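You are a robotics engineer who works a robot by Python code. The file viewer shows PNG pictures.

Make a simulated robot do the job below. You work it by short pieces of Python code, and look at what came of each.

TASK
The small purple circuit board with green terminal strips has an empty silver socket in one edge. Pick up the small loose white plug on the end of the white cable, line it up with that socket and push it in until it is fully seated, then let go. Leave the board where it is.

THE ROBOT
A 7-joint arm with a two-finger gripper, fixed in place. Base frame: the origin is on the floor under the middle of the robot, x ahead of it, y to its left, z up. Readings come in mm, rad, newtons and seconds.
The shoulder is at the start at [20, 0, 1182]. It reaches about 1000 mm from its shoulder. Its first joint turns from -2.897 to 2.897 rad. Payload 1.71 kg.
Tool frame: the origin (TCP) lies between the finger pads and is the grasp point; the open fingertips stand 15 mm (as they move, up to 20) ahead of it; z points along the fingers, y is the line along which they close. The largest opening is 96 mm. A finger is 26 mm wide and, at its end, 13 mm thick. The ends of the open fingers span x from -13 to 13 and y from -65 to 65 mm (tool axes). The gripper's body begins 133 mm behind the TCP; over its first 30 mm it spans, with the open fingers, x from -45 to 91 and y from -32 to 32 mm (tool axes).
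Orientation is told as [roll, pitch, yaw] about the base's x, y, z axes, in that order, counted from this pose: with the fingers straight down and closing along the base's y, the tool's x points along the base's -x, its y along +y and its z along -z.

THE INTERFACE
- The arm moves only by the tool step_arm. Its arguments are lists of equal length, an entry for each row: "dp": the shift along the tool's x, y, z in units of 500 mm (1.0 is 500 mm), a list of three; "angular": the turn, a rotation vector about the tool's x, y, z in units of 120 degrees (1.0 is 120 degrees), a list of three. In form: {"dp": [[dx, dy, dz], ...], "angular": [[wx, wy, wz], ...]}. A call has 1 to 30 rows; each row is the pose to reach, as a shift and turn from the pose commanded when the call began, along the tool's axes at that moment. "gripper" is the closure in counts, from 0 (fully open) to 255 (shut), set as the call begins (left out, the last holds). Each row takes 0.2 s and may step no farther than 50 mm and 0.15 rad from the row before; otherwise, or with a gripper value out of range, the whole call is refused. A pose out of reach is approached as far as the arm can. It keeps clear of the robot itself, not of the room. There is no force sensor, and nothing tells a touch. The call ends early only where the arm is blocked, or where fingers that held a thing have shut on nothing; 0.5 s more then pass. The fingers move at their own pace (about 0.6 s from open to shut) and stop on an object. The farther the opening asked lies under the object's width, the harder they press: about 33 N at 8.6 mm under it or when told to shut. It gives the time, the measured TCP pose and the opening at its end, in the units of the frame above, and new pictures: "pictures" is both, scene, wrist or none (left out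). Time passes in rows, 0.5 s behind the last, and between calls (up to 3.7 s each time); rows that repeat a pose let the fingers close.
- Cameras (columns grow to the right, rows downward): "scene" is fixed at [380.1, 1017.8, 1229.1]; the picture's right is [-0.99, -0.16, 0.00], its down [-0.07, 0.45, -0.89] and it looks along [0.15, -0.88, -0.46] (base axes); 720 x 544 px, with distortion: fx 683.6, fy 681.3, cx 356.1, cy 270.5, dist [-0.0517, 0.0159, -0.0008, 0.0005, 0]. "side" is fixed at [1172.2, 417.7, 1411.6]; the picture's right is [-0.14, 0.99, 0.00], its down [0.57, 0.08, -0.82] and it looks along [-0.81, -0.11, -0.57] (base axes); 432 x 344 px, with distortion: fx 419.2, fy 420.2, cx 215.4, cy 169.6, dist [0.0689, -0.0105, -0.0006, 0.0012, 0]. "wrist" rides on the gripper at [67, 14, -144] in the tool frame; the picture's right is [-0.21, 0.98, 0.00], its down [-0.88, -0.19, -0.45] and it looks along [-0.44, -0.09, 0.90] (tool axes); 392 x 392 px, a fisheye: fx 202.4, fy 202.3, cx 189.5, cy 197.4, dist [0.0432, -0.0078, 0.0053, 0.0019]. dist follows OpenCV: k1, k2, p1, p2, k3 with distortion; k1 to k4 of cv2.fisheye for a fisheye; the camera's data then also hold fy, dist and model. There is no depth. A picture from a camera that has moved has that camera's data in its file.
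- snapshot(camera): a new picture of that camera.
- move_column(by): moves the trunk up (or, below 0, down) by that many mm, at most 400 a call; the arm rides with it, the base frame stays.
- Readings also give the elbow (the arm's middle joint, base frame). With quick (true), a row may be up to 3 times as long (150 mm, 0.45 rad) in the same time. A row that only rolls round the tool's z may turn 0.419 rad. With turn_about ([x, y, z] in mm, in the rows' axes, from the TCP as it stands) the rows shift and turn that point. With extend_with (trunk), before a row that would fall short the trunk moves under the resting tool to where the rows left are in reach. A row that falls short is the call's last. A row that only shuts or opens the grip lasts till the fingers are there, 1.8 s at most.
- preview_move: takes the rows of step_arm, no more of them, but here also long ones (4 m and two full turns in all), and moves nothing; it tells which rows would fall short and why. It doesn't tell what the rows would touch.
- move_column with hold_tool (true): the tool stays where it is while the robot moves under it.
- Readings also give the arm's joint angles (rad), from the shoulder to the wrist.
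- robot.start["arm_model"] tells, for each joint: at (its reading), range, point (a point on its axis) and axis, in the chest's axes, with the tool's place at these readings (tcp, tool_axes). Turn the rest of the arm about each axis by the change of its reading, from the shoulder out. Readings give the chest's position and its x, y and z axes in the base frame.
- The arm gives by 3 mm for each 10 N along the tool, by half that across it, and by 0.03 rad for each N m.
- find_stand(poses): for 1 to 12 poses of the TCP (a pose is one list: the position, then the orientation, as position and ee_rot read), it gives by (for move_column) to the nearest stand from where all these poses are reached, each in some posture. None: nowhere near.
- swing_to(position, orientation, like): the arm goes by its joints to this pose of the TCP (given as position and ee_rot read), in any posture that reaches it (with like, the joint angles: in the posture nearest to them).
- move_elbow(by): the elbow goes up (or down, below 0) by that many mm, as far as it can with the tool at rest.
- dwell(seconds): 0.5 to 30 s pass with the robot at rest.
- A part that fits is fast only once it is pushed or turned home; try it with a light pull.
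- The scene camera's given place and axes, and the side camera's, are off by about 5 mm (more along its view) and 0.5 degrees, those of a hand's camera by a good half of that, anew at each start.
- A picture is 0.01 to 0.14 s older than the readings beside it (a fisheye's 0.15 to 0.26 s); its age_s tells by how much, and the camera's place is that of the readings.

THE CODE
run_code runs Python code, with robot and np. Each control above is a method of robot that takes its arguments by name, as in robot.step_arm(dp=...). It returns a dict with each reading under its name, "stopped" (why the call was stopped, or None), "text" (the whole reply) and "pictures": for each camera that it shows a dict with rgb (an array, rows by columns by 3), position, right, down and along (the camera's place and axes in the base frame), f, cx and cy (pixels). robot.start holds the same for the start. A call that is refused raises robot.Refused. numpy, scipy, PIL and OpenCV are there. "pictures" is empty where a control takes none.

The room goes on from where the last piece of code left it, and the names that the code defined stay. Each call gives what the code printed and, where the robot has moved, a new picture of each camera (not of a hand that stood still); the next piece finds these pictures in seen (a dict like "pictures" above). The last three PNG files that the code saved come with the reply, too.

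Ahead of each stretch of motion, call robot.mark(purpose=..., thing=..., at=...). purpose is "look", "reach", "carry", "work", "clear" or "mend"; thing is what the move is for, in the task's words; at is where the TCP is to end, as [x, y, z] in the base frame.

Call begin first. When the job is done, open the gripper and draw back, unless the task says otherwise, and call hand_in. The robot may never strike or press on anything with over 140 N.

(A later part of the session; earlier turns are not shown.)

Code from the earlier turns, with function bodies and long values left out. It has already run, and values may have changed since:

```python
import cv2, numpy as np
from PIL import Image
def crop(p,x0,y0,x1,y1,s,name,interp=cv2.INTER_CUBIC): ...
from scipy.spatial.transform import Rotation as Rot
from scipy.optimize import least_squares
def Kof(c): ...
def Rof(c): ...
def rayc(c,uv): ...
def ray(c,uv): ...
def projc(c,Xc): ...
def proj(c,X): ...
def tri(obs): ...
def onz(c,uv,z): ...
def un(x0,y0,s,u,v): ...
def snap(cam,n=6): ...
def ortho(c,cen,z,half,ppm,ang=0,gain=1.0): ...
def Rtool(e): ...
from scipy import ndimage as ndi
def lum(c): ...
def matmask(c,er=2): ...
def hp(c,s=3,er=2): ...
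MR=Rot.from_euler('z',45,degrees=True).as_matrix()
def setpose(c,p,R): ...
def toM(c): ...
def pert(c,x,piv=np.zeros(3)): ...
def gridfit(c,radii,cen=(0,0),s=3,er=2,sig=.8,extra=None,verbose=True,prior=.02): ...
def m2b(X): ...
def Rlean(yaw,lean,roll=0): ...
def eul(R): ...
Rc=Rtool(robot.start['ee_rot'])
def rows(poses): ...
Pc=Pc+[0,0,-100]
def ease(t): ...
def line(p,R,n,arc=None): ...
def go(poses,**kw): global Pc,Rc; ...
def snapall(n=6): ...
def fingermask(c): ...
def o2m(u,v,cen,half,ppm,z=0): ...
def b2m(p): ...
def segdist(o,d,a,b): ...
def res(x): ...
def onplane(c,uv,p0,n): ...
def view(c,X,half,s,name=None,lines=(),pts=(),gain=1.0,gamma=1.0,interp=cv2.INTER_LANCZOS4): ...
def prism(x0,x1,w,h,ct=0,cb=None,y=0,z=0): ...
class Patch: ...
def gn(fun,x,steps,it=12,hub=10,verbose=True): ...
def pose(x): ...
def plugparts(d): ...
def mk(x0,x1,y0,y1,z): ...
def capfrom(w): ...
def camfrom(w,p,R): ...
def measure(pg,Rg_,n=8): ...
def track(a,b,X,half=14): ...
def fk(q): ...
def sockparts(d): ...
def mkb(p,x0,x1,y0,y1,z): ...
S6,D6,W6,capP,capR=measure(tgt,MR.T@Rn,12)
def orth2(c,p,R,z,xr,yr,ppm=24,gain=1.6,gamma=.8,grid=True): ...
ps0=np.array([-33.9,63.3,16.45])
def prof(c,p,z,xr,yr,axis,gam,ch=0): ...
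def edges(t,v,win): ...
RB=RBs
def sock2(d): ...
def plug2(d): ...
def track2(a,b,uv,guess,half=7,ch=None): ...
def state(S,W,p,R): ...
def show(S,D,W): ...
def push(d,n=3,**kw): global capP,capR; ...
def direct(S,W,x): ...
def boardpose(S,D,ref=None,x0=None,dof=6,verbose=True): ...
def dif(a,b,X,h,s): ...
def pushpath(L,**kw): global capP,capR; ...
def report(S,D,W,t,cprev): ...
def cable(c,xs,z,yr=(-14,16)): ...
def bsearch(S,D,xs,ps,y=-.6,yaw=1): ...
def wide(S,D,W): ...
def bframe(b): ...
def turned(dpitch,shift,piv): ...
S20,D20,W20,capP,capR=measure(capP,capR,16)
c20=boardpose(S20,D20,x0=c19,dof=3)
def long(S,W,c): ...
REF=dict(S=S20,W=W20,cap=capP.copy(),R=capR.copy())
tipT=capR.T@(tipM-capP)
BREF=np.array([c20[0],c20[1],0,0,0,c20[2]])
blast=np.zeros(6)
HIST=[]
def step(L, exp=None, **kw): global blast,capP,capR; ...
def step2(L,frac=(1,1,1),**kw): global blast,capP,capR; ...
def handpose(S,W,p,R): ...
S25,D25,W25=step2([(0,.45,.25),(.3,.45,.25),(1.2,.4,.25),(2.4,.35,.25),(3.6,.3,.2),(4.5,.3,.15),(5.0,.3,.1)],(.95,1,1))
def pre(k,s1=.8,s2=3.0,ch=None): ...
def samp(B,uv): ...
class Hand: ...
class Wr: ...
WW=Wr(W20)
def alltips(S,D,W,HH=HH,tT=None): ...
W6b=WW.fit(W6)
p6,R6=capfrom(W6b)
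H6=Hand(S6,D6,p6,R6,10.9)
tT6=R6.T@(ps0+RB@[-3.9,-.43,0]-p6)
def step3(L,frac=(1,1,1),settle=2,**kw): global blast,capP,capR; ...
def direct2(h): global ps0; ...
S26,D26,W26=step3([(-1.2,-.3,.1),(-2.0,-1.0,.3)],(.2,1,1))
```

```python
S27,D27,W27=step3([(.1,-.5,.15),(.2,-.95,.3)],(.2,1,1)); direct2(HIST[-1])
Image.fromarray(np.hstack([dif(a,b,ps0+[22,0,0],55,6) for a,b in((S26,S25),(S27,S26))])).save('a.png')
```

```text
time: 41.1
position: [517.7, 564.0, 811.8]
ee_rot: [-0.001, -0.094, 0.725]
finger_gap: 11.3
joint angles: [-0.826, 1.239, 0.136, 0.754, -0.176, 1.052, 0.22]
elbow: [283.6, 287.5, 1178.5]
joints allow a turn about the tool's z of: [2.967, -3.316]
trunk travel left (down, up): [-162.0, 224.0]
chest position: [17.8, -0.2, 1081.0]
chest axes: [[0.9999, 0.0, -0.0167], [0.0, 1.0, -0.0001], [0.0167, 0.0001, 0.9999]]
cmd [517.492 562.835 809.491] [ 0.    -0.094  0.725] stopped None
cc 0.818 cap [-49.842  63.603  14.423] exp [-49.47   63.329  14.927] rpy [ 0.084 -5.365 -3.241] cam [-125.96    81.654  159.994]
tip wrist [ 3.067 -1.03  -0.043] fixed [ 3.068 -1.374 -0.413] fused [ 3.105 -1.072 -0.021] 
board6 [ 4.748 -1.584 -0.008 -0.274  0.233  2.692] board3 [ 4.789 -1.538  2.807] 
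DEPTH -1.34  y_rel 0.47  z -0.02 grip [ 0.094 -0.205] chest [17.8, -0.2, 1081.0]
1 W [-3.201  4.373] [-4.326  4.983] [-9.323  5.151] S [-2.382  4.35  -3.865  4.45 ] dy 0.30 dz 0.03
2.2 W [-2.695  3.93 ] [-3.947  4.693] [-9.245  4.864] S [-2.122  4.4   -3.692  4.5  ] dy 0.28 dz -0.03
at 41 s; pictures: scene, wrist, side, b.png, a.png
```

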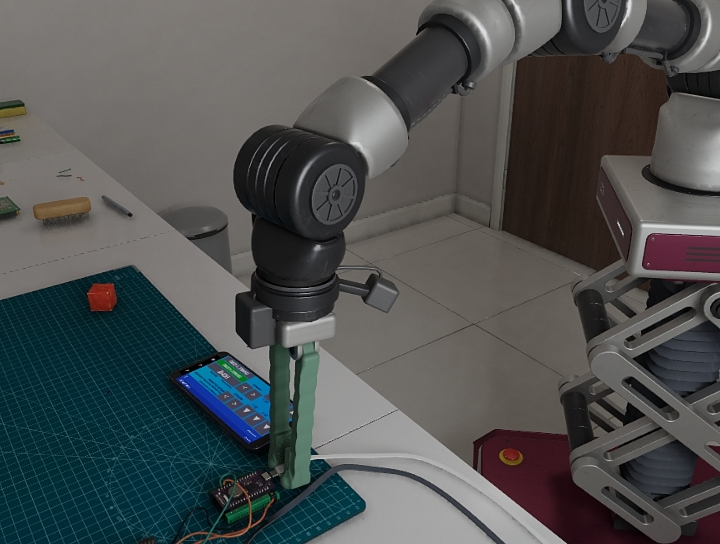

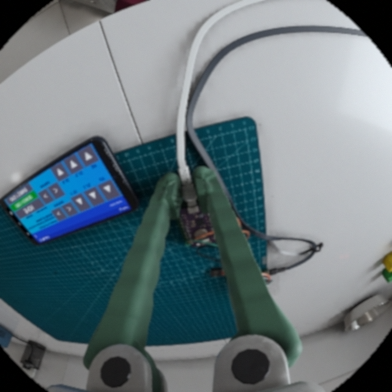

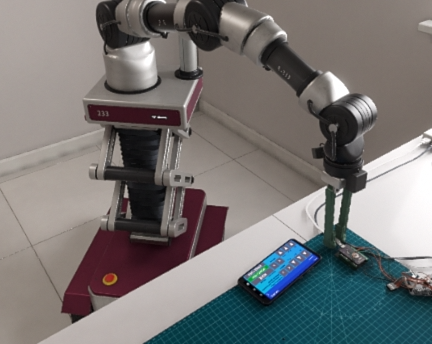

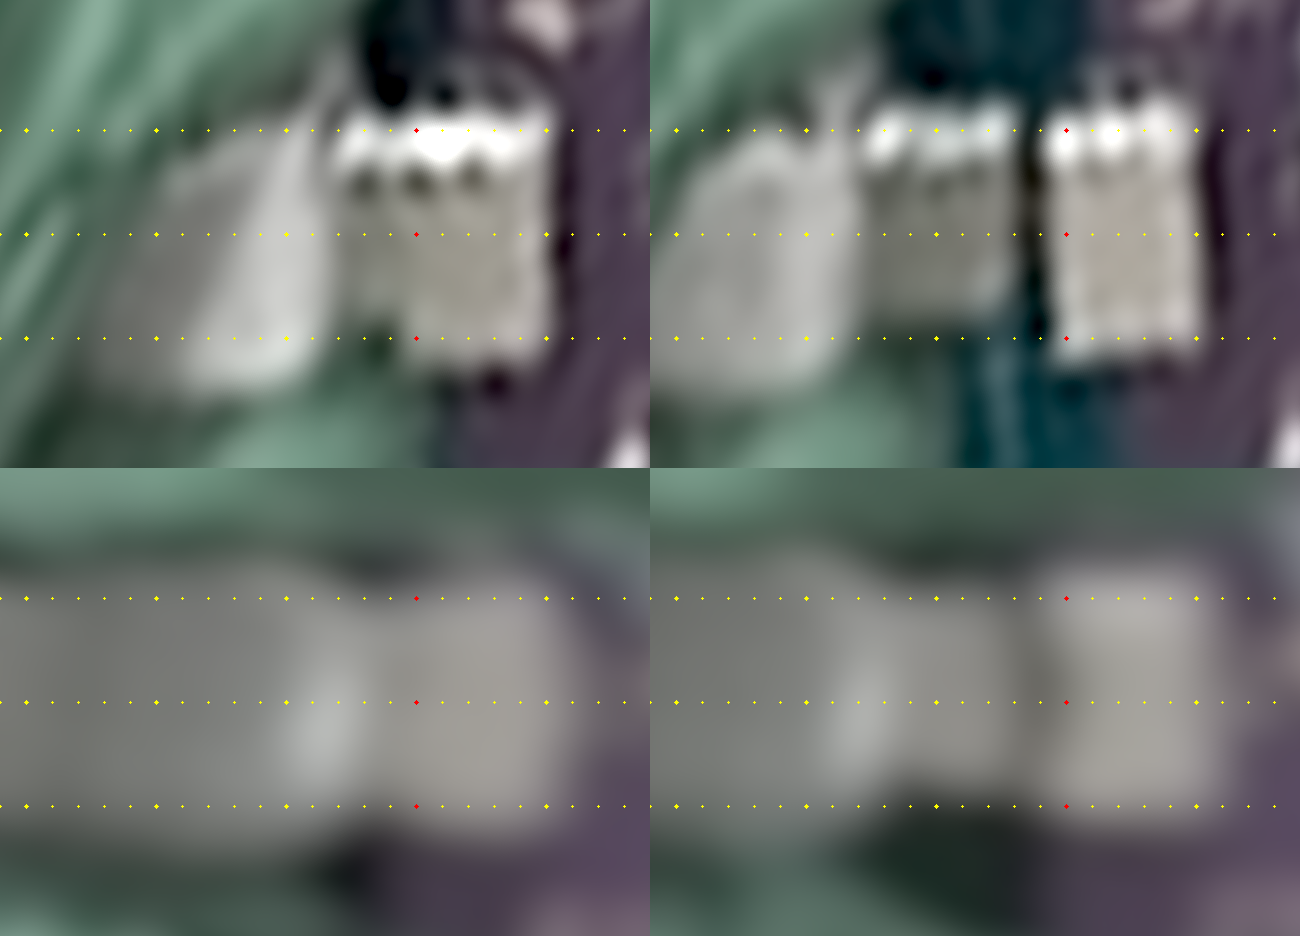

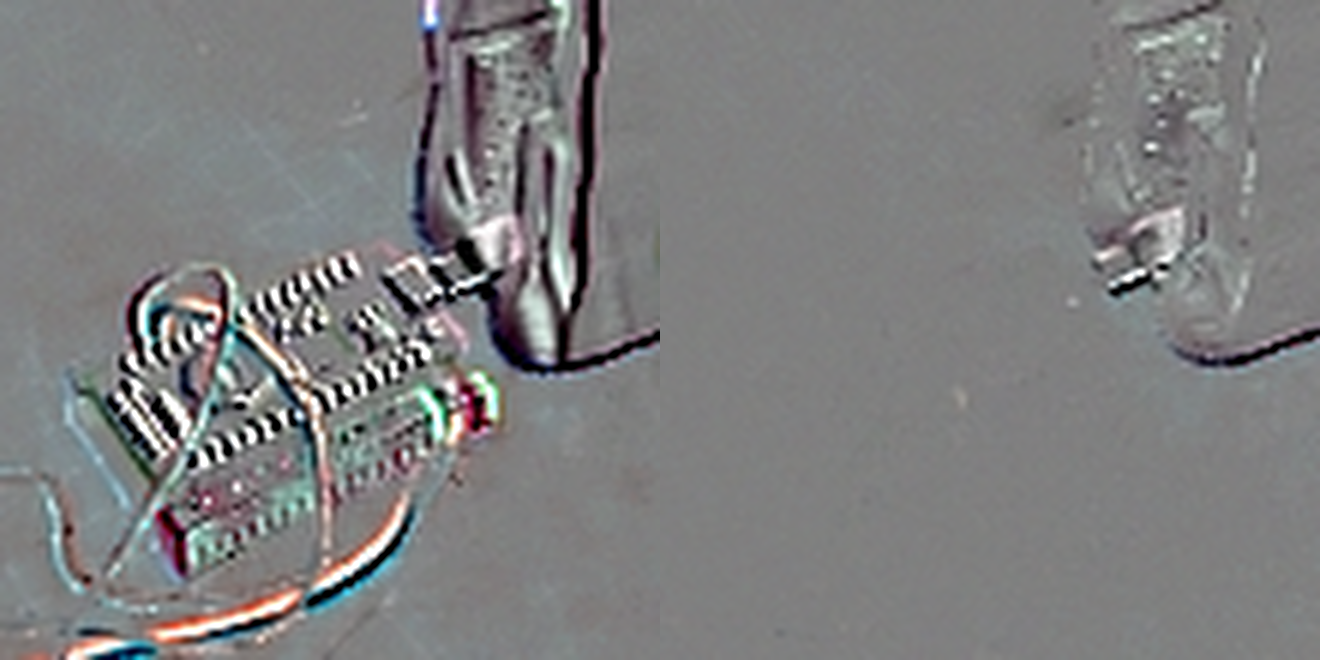

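```python
def turned2(q):
    q=list(q)+[0]*(5-len(q)); piv=capP+capR@tipT
    Q=Rot.from_rotvec(np.radians(q[3])*RB[:,1]+np.radians(q[4])*np.array([0,0,1.])).as_matrix()
    tcp=capP-capR[:,2]*13; tn=Q@(tcp-piv)+piv+RB@np.array(q[:3],float)
    return Pc+MR@(tn-tcp),MR@Q@MR.T@Rc,Q@(capP-piv)+piv,Q@capR
def step4(L,frac=(1,1,1),settle=2,**kw):
    global capP,capR,blast
    L=list(L)+[L[-1]]*settle; T=[turned2(q) for q in L]
    r=go([t[:2] for t in T],**kw)
    S,D,W,capP,capR=measure(T[-1][2]+RB@(np.array(L[-1][:3])*frac),T[-1][3],14)
    a,b2,W,p2,R2=alltips(S,D,W); capP,capR=capfrom(W); t=handpose(S,W,capP,capR)
    cands=[boardpose(S,D,ref=(S20,D20),x0=x0,verbose=False) for x0 in(blast,blast+[L[-1][0]*frac[0],0,0,0,0,0])]
    if np.abs(cands[0]-cands[1]).max()>.2: print('AMBIGUOUS',cands)
    b=cands[0]; c=boardpose(S,D,ref=(S20,D20),x0=b[[0,1,5]],dof=3,verbose=False); blast=b
    B=b+BREF; C=c+BREF[[0,1,5]]
    print('tip wrist',a,'fixed',b2,'fused',t,'\nboard6',B,'board3',C,'\nDEPTH %.2f  y_rel %.2f  z %.2f'%(t[0]-B[0]+.3,t[1]-C[1],t[2]),'grip',track2(W20,W,(184,169),[0,0],5,0),'chest',r['chest position'])
    HIST.append(dict(S=S,D=D,W=W,t=t,B=B,C=C))
    ims=[]
    for s,w,cc in((S20,W20,c20),(S,W,C)):
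        p,R=bframe([cc[0],cc[1],0,0,0,cc[2]]); ims.append(np.vstack([orth2(k,p,R,0.5,(-16,9),9,26,g,.7) for k,g in((s,1.7),(w,1.5))]))
    Image.fromarray(np.hstack(ims)).save('b.png')
    return S,D,W
S28,D28,W28=step4([(1.4*s,-.3*s,.3*s,0,2.4*s) for s in(.25,.6,.9,1)],(.6,1,1)); direct2(HIST[-1])
```

```text
time: 42.4
position: [519.2, 565.6, 812.5]
ee_rot: [-0.001, -0.094, 0.766]
finger_gap: 11.3
joint angles: [-0.822, 1.246, 0.143, 0.74, -0.183, 1.061, 0.178]
elbow: [285.0, 290.9, 1175.1]
joints allow a turn about the tool's z of: [3.142, -3.316]
trunk travel left (down, up): [-162.0, 224.0]
chest position: [17.8, -0.2, 1081.0]
chest axes: [[0.9999, 0.0, -0.0167], [0.0, 1.0, -0.0001], [0.0167, 0.0001, 0.9999]]
cmd [519.299 562.905 809.791] [ 0.    -0.094  0.767] stopped None
cc 0.799 cap [-47.841  62.342  15.017] exp [-49.059  62.547  14.721] rpy [-0.07  -5.474 -0.902] cam [-124.898   77.683  160.405]
tip wrist [ 5.137 -1.399  0.609] fixed [ 4.938 -1.221  0.066] fused [ 4.997 -1.18   0.383] 
board6 [ 5.117 -1.55   0.127 -0.287  0.531  2.597] board3 [ 5.184 -1.588  2.93 ] 
DEPTH 0.18  y_rel 0.41  z 0.38 grip [ 0.165 -0.33 ] chest [17.8, -0.2, 1081.0]
1 W [-3.783  3.886] [-4.358  4.945] [-7.563  5.295] S [-3.143  3.65  -3.839  4.55 ] dy -0.20 dz 0.32
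2.2 W [-3.204  3.409] [-3.976  4.703] [-7.442  4.96 ] S [-3.002  3.65  -3.673  4.6  ] dy -0.22 dz 0.34
at 42 s; pictures: scene, wrist, side, b.png
```

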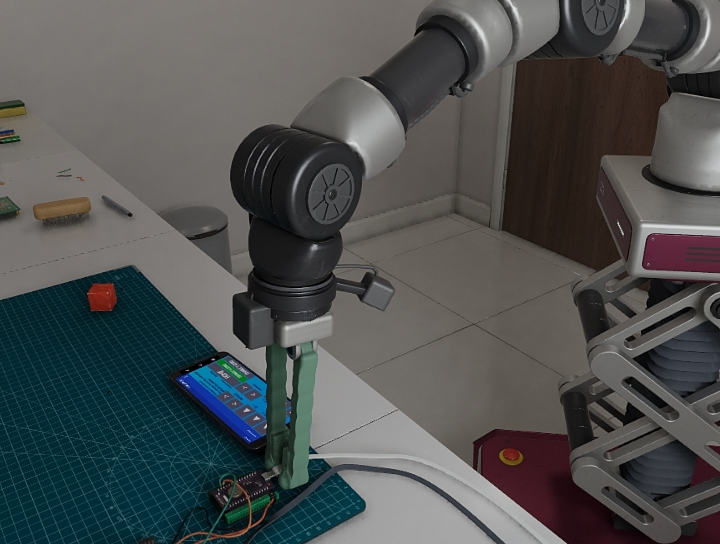

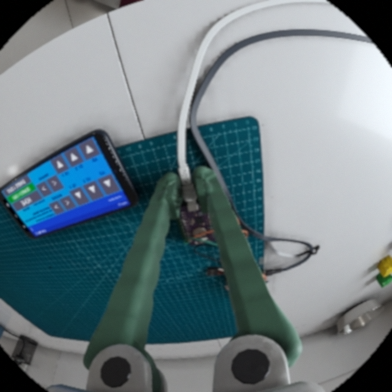

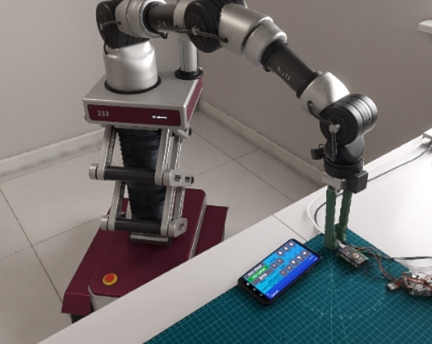

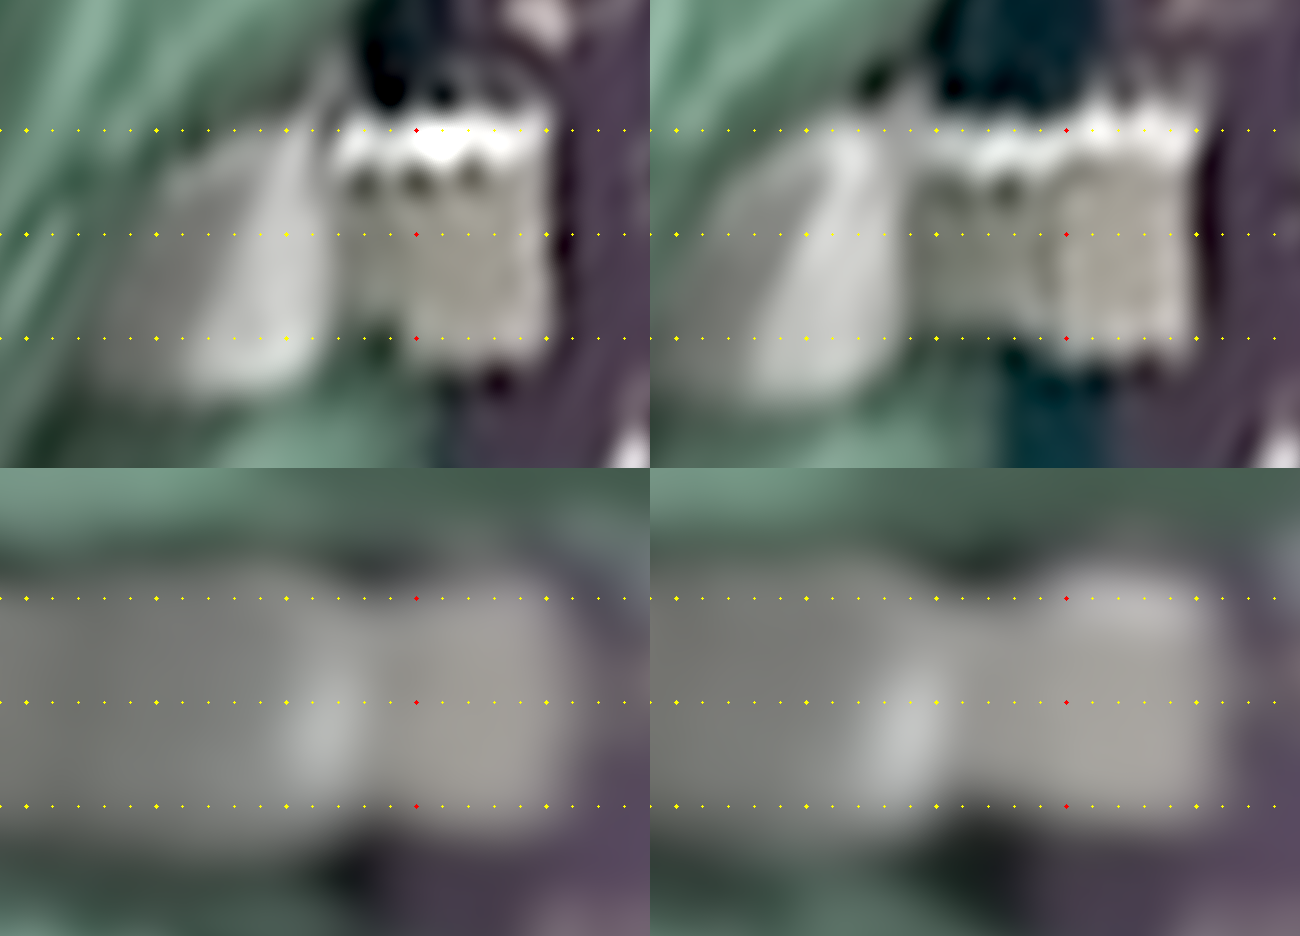

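```python
S29,D29,W29=step4([(0,0,-.3),(.3,0,-.35),(.65,.02,-.35),(1.0,.04,-.35)],(.9,1,1),settle=1); direct2(HIST[-1])
```

```text
time: 43.5
position: [519.2, 565.5, 812.6]
ee_rot: [-0.001, -0.094, 0.766]
finger_gap: 11.3
joint angles: [-0.822, 1.246, 0.143, 0.74, -0.183, 1.059, 0.178]
elbow: [285.0, 290.9, 1175.1]
joints allow a turn about the tool's z of: [2.967, -3.316]
trunk travel left (down, up): [-162.0, 224.0]
chest position: [17.8, -0.2, 1081.0]
chest axes: [[0.9999, 0.0, -0.0167], [0.0, 1.0, -0.0001], [0.0167, 0.0001, 0.9999]]
cmd [520.021 563.598 809.441] [ 0.    -0.094  0.767] stopped None
cc 0.803 cap [-47.814  62.652  14.832] exp [-46.929  62.416  14.682] rpy [-0.033 -5.408 -0.913] cam [-124.704   77.909  160.317]
tip wrist [ 5.156 -1.083  0.339] fixed [ 4.866 -1.182  0.165] fused [ 4.929 -1.021  0.597] 
board6 [ 5.111 -1.552  0.081 -0.437  0.405  2.688] board3 [ 5.151 -1.528  2.908] 
DEPTH 0.12  y_rel 0.51  z 0.60 grip [ 0.2   -0.014] chest [17.8, -0.2, 1081.0]
1 W [-3.505  4.13 ] [-4.244  5.085] [-7.688  5.44 ] S [-3.249  3.55  -3.908  4.55 ] dy -0.07 dz 0.52
2.2 W [-2.946  3.672] [-3.874  4.883] [-7.58  5.11] S [-3.072  3.5   -3.738  4.6  ] dy -0.10 dz 0.54
at 44 s; pictures: scene, wrist, side, b.png
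```

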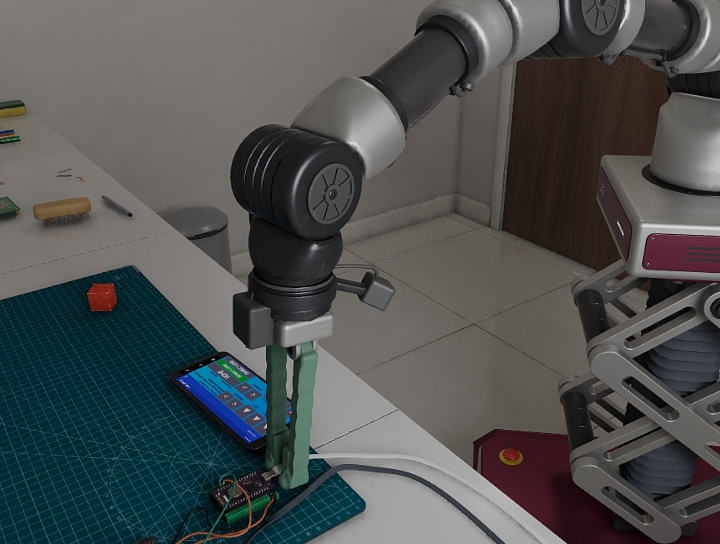

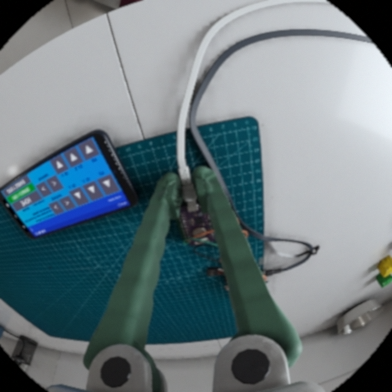

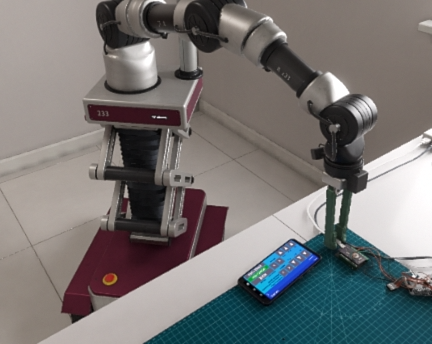

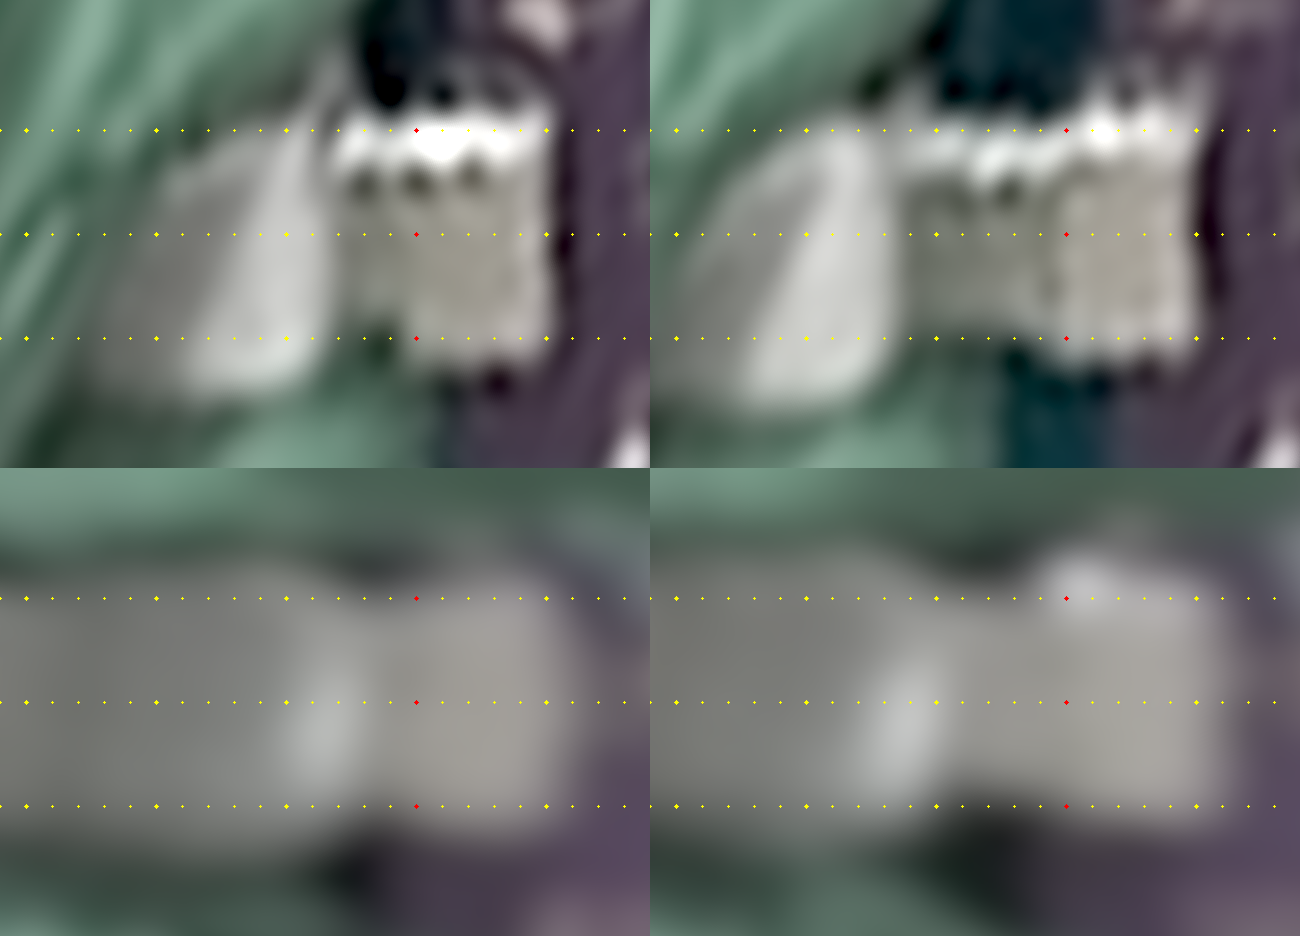

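```python
S30,D30,W30=step4([(0.1,0,-.45),(.5,0,-.5)],(.9,1,1),settle=2); direct2(HIST[-1])
```

```text
time: 44.4
position: [521.0, 565.8, 810.8]
ee_rot: [-0.001, -0.094, 0.766]
finger_gap: 10.9
joint angles: [-0.822, 1.25, 0.143, 0.733, -0.183, 1.063, 0.176]
elbow: [282.5, 291.5, 1172.0]
joints allow a turn about the tool's z of: [2.967, -3.316]
trunk travel left (down, up): [-162.0, 224.0]
chest position: [17.9, -0.2, 1081.0]
chest axes: [[0.9999, 0.0, -0.0167], [0.0, 1.0, -0.0001], [0.0167, 0.0001, 0.9999]]
cmd [520.395 563.93  808.941] [ 0.    -0.094  0.767] stopped None
cc 0.8 cap [-47.035  62.781  14.625] exp [-47.344  62.723  14.278] rpy [-0.041 -5.424 -0.938] cam [-123.957   78.094  160.088]
tip wrist [ 5.892 -0.919  0.176] fixed [ 5.593 -0.989 -0.152] fused [ 5.689 -0.825  0.325] 
board6 [ 5.962 -1.827  0.041 -0.301  0.14   3.289] board3 [ 5.969 -1.814  3.327] 
DEPTH 0.03  y_rel 0.99  z 0.33 grip [ 0.203 -0.034] chest [17.9, -0.2, 1081.0]
1 W [-3.115  4.625] [-4.411  4.906] [-7.859  5.014] S [-2.518  4.2   -3.937  4.3  ] dy 0.55 dz 0.31
2.2 W [-2.513  4.158] [-4.006  4.706] [-7.769  4.781] S [-2.364  4.15  -3.752  4.35 ] dy 0.51 dz 0.34
at 44 s; pictures: scene, wrist, side, b.png
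```

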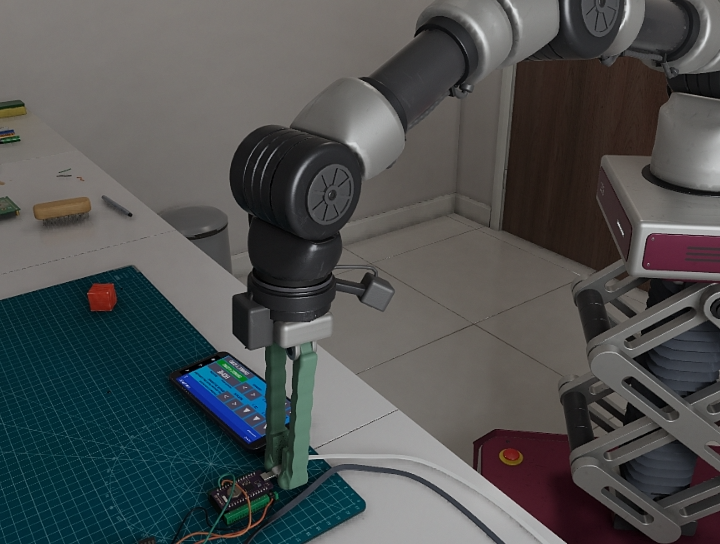

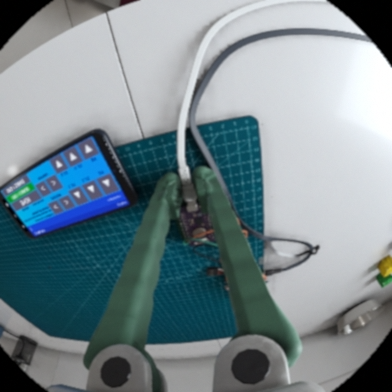

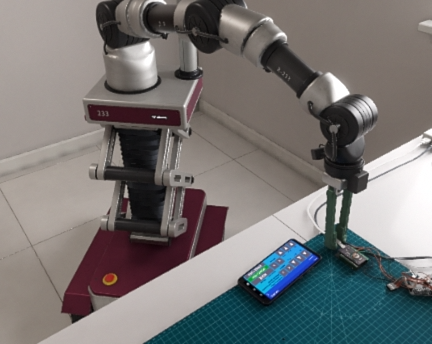

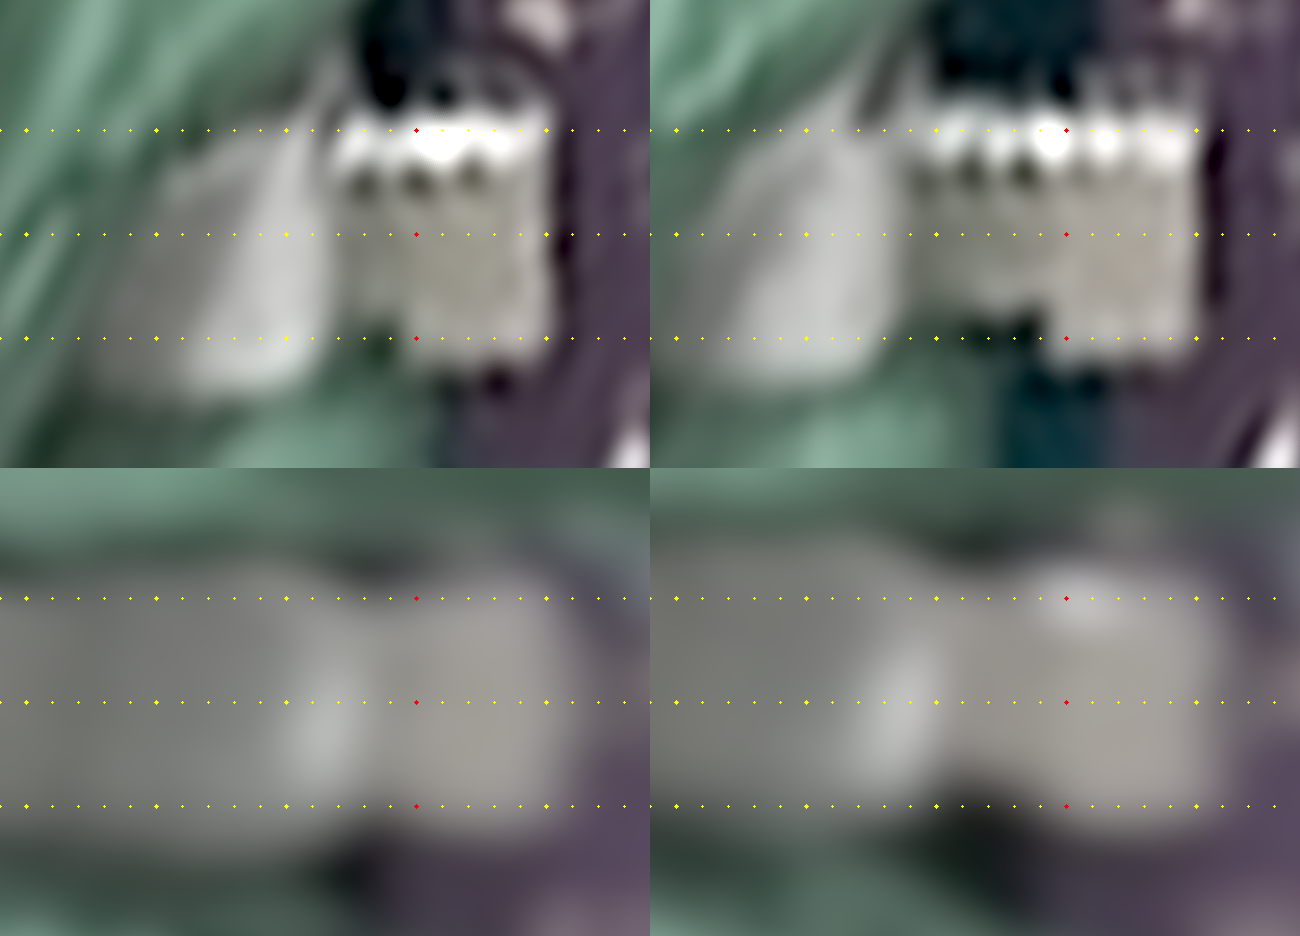

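```python
robot.mark(purpose='mend',thing='white plug: draw clear to line up afresh',at=[float(x) for x in Pc+MR@RB@[-17,-.8,0]])
S31,D31,W31=step4([(-17*ease(k/5),-.8*ease(k/5),0) for k in range(1,6)],(.95,1,1),settle=1)
```

```text
time: 45.9
position: [508.5, 553.6, 812.1]
ee_rot: [-0.001, -0.094, 0.766]
finger_gap: 10.9
joint angles: [-0.817, 1.183, 0.14, 0.883, -0.185, 0.981, 0.194]
elbow: [278.4, 286.8, 1197.1]
joints allow a turn about the tool's z of: [3.142, -3.491]
trunk travel left (down, up): [-162.0, 224.0]
chest position: [17.8, -0.3, 1081.0]
chest axes: [[0.9999, 0.0, -0.0166], [0.0, 1.0, 0.0], [0.0166, 0.0, 0.9999]]
cmd [508.204 552.055 808.941] [ 0.    -0.094  0.767] stopped None
cc 0.789 cap [-63.137  62.224  13.977] exp [-63.217  63.044  14.612] rpy [-0.036 -5.443 -0.959] cam [-140.102   77.552  159.415]
AMBIGUOUS [array([ 4.742, -2.436, -0.031, -0.15 ,  0.203,  4.286]), array([-12.85 ,  -0.291,   0.239,  10.595,   2.046,   1.725])]
tip wrist [-10.076  -2.464  -0.452] fixed [-10.644  -2.083  -0.132] fused [-10.68   -2.247   0.133] 
board6 [ 5.822 -2.053 -0.031 -0.15   0.203  3.468] board3 [ 5.87  -1.991  3.574] 
DEPTH -16.20  y_rel -0.26  z 0.13 grip [ 0.24  -0.071] chest [17.8, -0.3, 1081.0]
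at 46 s; pictures: scene, wrist, side, b.png
```

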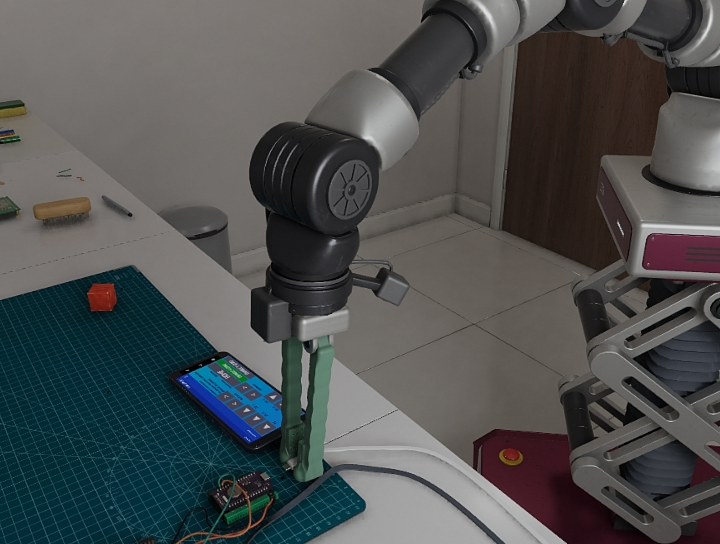

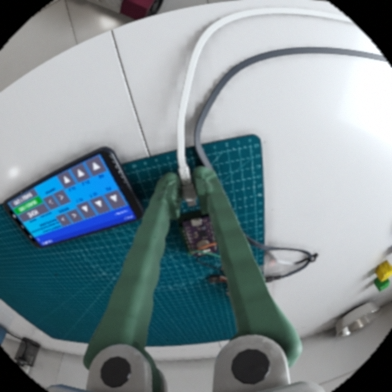

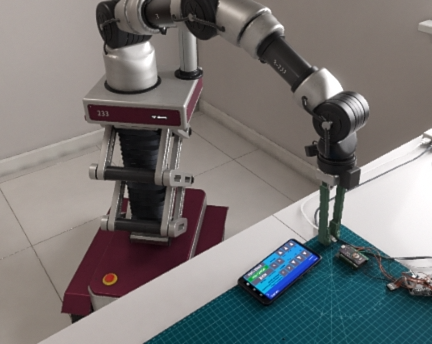

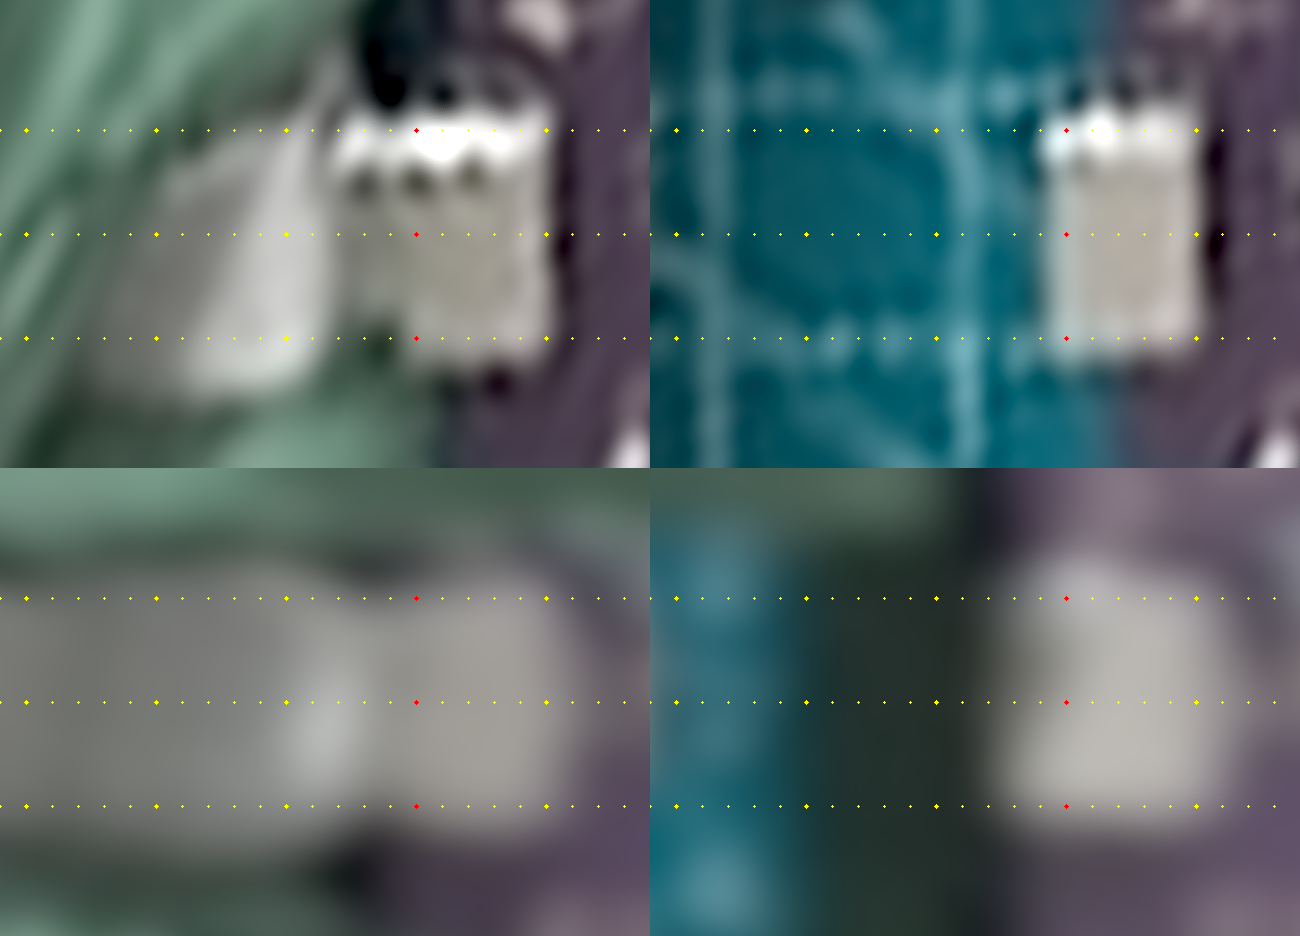

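```python
robot.mark(purpose='work',thing='white plug into the silver socket',at=[float(x) for x in Pc+MR@RB@[20.5,0,0]])
S32,D32,W32=step4([(13.8*ease(k/6),0,-.2*ease(k/6)) for k in range(1,7)],(.95,1,1),settle=1); direct2(HIST[-1])
```

```text
time: 47.6
position: [519.6, 562.2, 811.9]
ee_rot: [-0.001, -0.094, 0.766]
finger_gap: 10.9
joint angles: [-0.819, 1.239, 0.143, 0.757, -0.182, 1.049, 0.176]
elbow: [285.1, 290.1, 1180.2]
joints allow a turn about the tool's z of: [3.142, -3.316]
trunk travel left (down, up): [-162.0, 224.0]
chest position: [17.9, -0.2, 1081.0]
chest axes: [[0.9999, 0.0, -0.0167], [0.0, 1.0, -0.0001], [0.0167, 0.0001, 0.9999]]
cmd [518.531 561.208 808.741] [ 0.    -0.094  0.767] stopped None
cc 0.811 cap [-49.863  61.926  14.333] exp [-49.994  61.514  13.78 ] rpy [-0.025 -5.426 -0.911] cam [-126.799   77.16   159.796]
AMBIGUOUS [array([ 4.779, -2.405,  0.011, -0.438,  0.153,  4.356]), array([17.75 , -1.865, -0.566, -2.067, -1.484,  4.377])]
tip wrist [ 3.179 -1.921 -0.089] fixed [ 3.253 -2.546 -0.799] fused [ 3.429 -2.151 -0.03 ] 
board6 [ 5.86  -2.022  0.011 -0.438  0.153  3.537] board3 [ 5.885 -1.994  3.619] 
DEPTH -2.13  y_rel -0.16  z -0.03 grip [0.317 0.509] chest [17.9, -0.2, 1081.0]
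1 W [-3.763  3.809] [-4.178  5.257] [-10.355   5.15 ] S [-3.103  3.7   -3.815  4.55 ] dy -0.48 dz 0.01
2.2 W [-3.263  3.337] [-3.757  4.926] [-10.313   4.773] S [-2.831  3.7   -3.638  4.6  ] dy -0.51 dz -0.04
at 48 s; pictures: scene, wrist, side, b.png
```

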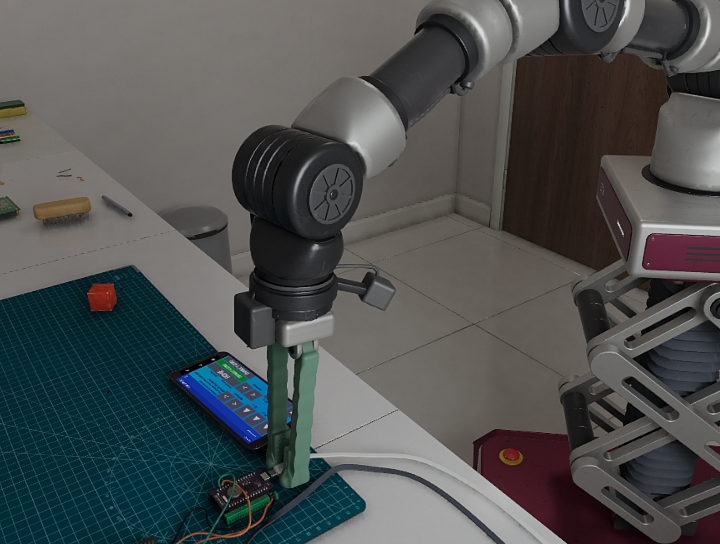

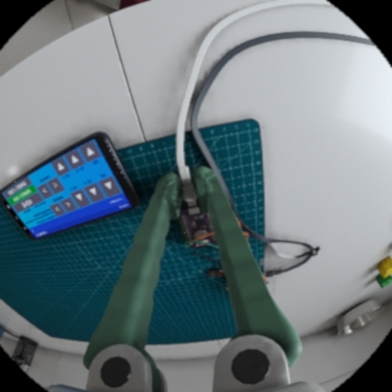

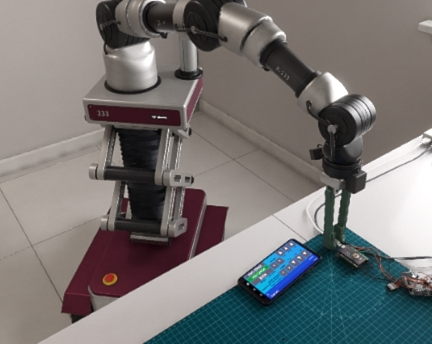

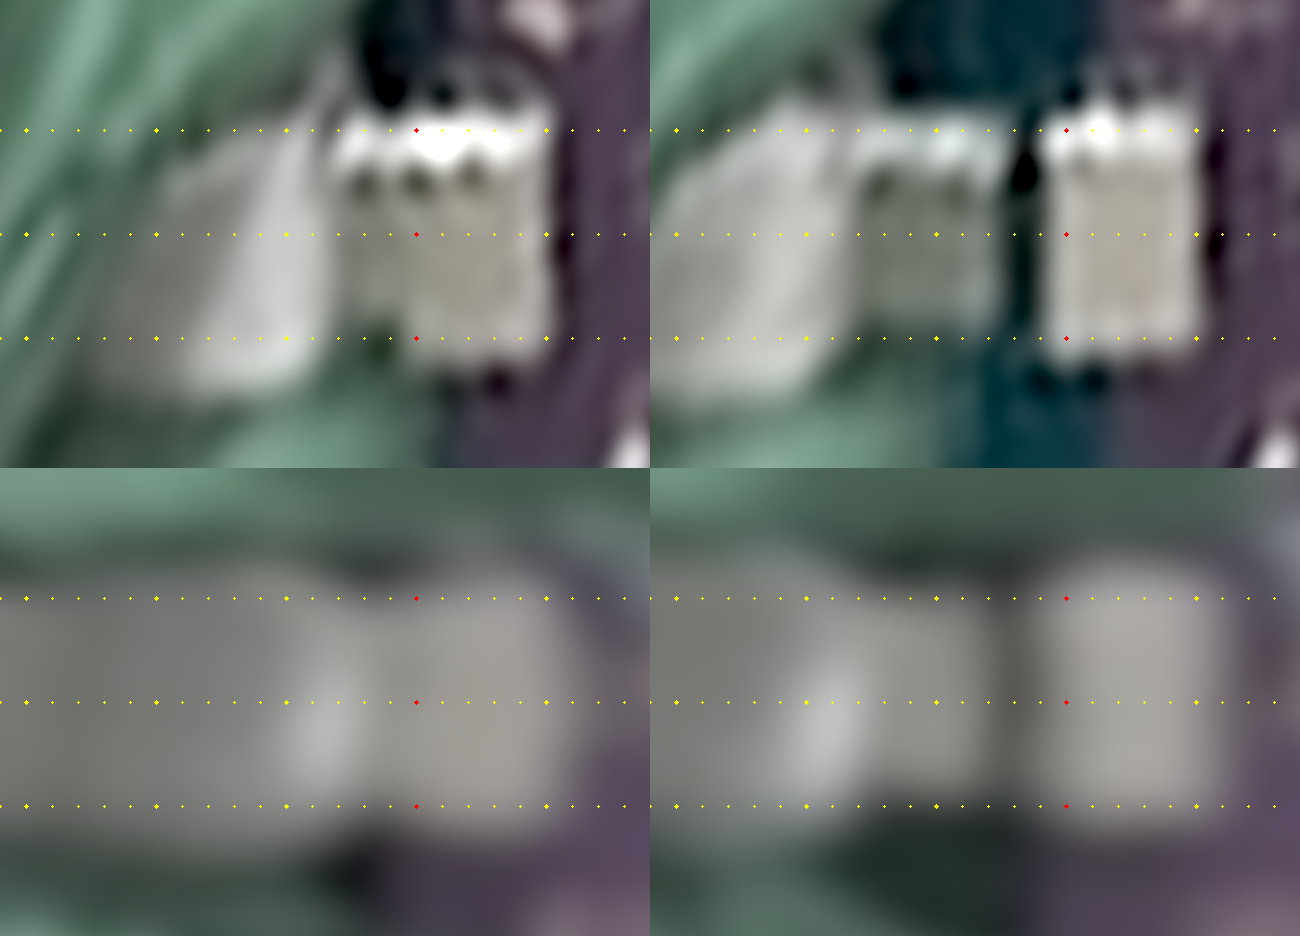

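```python
S33,D33,W33=step4([(.55,.03,0),(1.1,.06,0),(1.65,.1,0)],(.1,1,1),settle=2); direct2(HIST[-1])
```

```text
time: 48.7
position: [518.9, 564.2, 810.9]
ee_rot: [-0.001, -0.094, 0.766]
finger_gap: 10.9
joint angles: [-0.82, 1.248, 0.143, 0.738, -0.182, 1.059, 0.176]
elbow: [284.0, 293.2, 1176.2]
joints allow a turn about the tool's z of: [3.142, -3.316]
trunk travel left (down, up): [-162.0, 224.0]
chest position: [17.8, -0.2, 1081.0]
chest axes: [[0.9999, 0.0, -0.0166], [0.0, 1.0, 0.0], [0.0166, 0.0, 0.9999]]
cmd [519.7   562.378 808.741] [ 0.    -0.094  0.767] stopped None
cc 0.808 cap [-47.473  61.703  13.3  ] exp [-49.648  62.122  14.357] rpy [-0.025 -5.39  -0.937] cam [-124.312   76.968  158.811]
tip wrist [ 5.544 -1.997 -1.17 ] fixed [ 5.124 -2.074 -1.021] fused [ 5.158 -1.965 -0.573] 
board6 [ 5.843 -2.006  0.016 -0.412  0.202  3.467] board3 [ 5.873 -1.989  3.617] 
DEPTH -0.39  y_rel 0.02  z -0.57 grip [ 0.173 -0.026] chest [17.8, -0.2, 1081.0]
1 W [-3.804  3.866] [-4.361  5.309] [-8.685  5.183] S [-2.542  4.3   -3.798  4.6  ] dy -0.40 dz -0.46
2.2 W [-3.311  3.461] [-3.965  4.979] [-8.658  4.92 ] S [-2.316  4.25  -3.618  4.6  ] dy -0.39 dz -0.45
at 49 s; pictures: scene, wrist, side, b.png
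```

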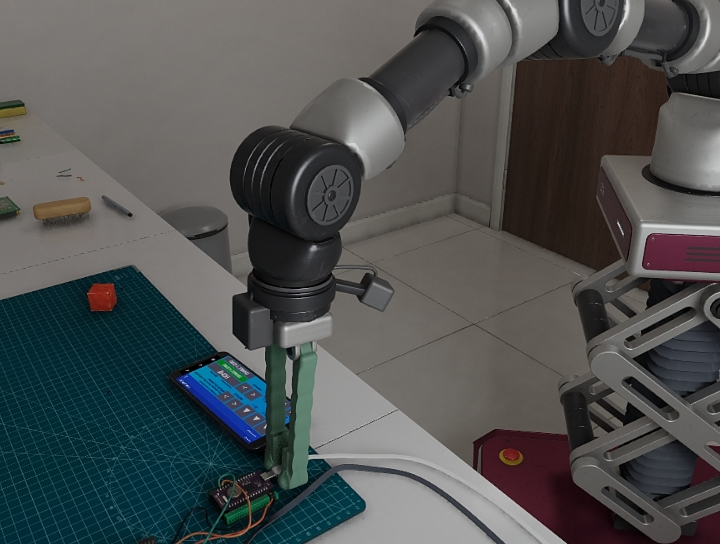

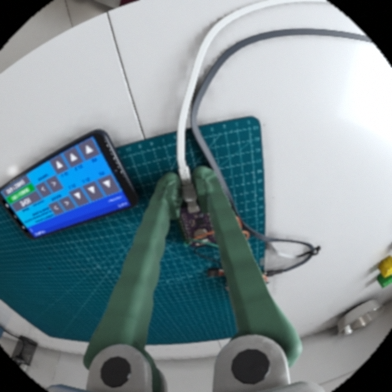

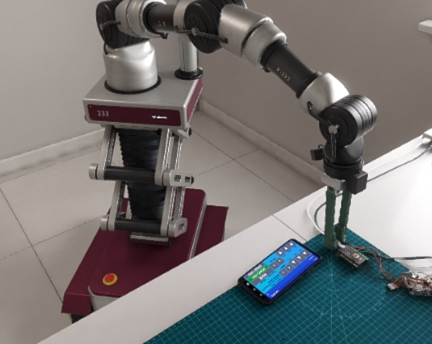

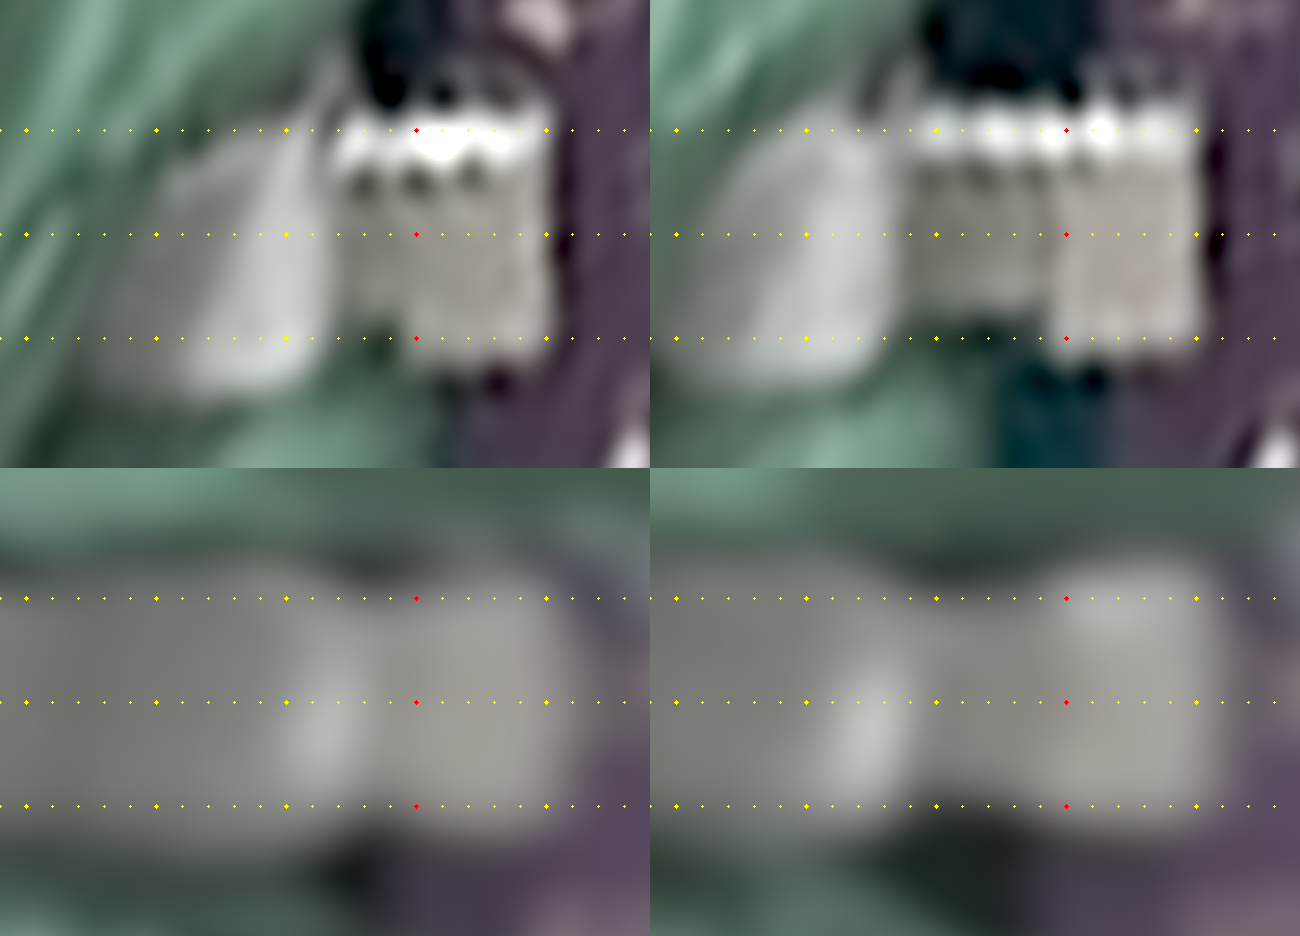

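```python
S34,D34,W34=step4([(.15,0,.3),(.3,0,.5)],(.1,1,1),settle=2); direct2(HIST[-1])
```

```text
time: 49.5
position: [520.5, 564.6, 813.3]
ee_rot: [-0.001, -0.094, 0.766]
finger_gap: 10.9
joint angles: [-0.82, 1.248, 0.143, 0.735, -0.182, 1.063, 0.176]
elbow: [282.4, 292.7, 1173.8]
joints allow a turn about the tool's z of: [3.142, -3.316]
trunk travel left (down, up): [-162.0, 224.0]
chest position: [17.9, -0.2, 1081.0]
chest axes: [[0.9999, 0.0, -0.0167], [0.0, 1.0, -0.0001], [0.0167, 0.0001, 0.9999]]
cmd [519.924 562.577 809.241] [ 0.    -0.094  0.767] stopped None
cc 0.804 cap [-47.101  61.597  15.042] exp [-47.433  61.816  13.784] rpy [-0.024 -5.431 -0.944] cam [-124.04    76.872  160.499]
tip wrist [ 5.903 -2.07   0.585] fixed [ 5.615 -1.953  0.277] fused [ 5.758 -1.968  0.616] 
board6 [ 5.922 -1.949  0.069 -0.437  0.122  3.516] board3 [ 5.924 -1.952  3.517] 
DEPTH 0.14  y_rel -0.02  z 0.62 grip [ 0.261 -0.075] chest [17.9, -0.2, 1081.0]
1 W [-4.101  3.601] [-4.01   5.043] [-7.551  5.431] S [-3.907  3.2   -3.849  4.45 ] dy -0.73 dz 0.35
2.2 W [-3.513  3.128] [-3.574  4.693] [-7.429  5.082] S [-3.661  3.15  -3.689  4.5  ] dy -0.71 dz 0.37
at 50 s; pictures: scene, wrist, side, b.png
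```

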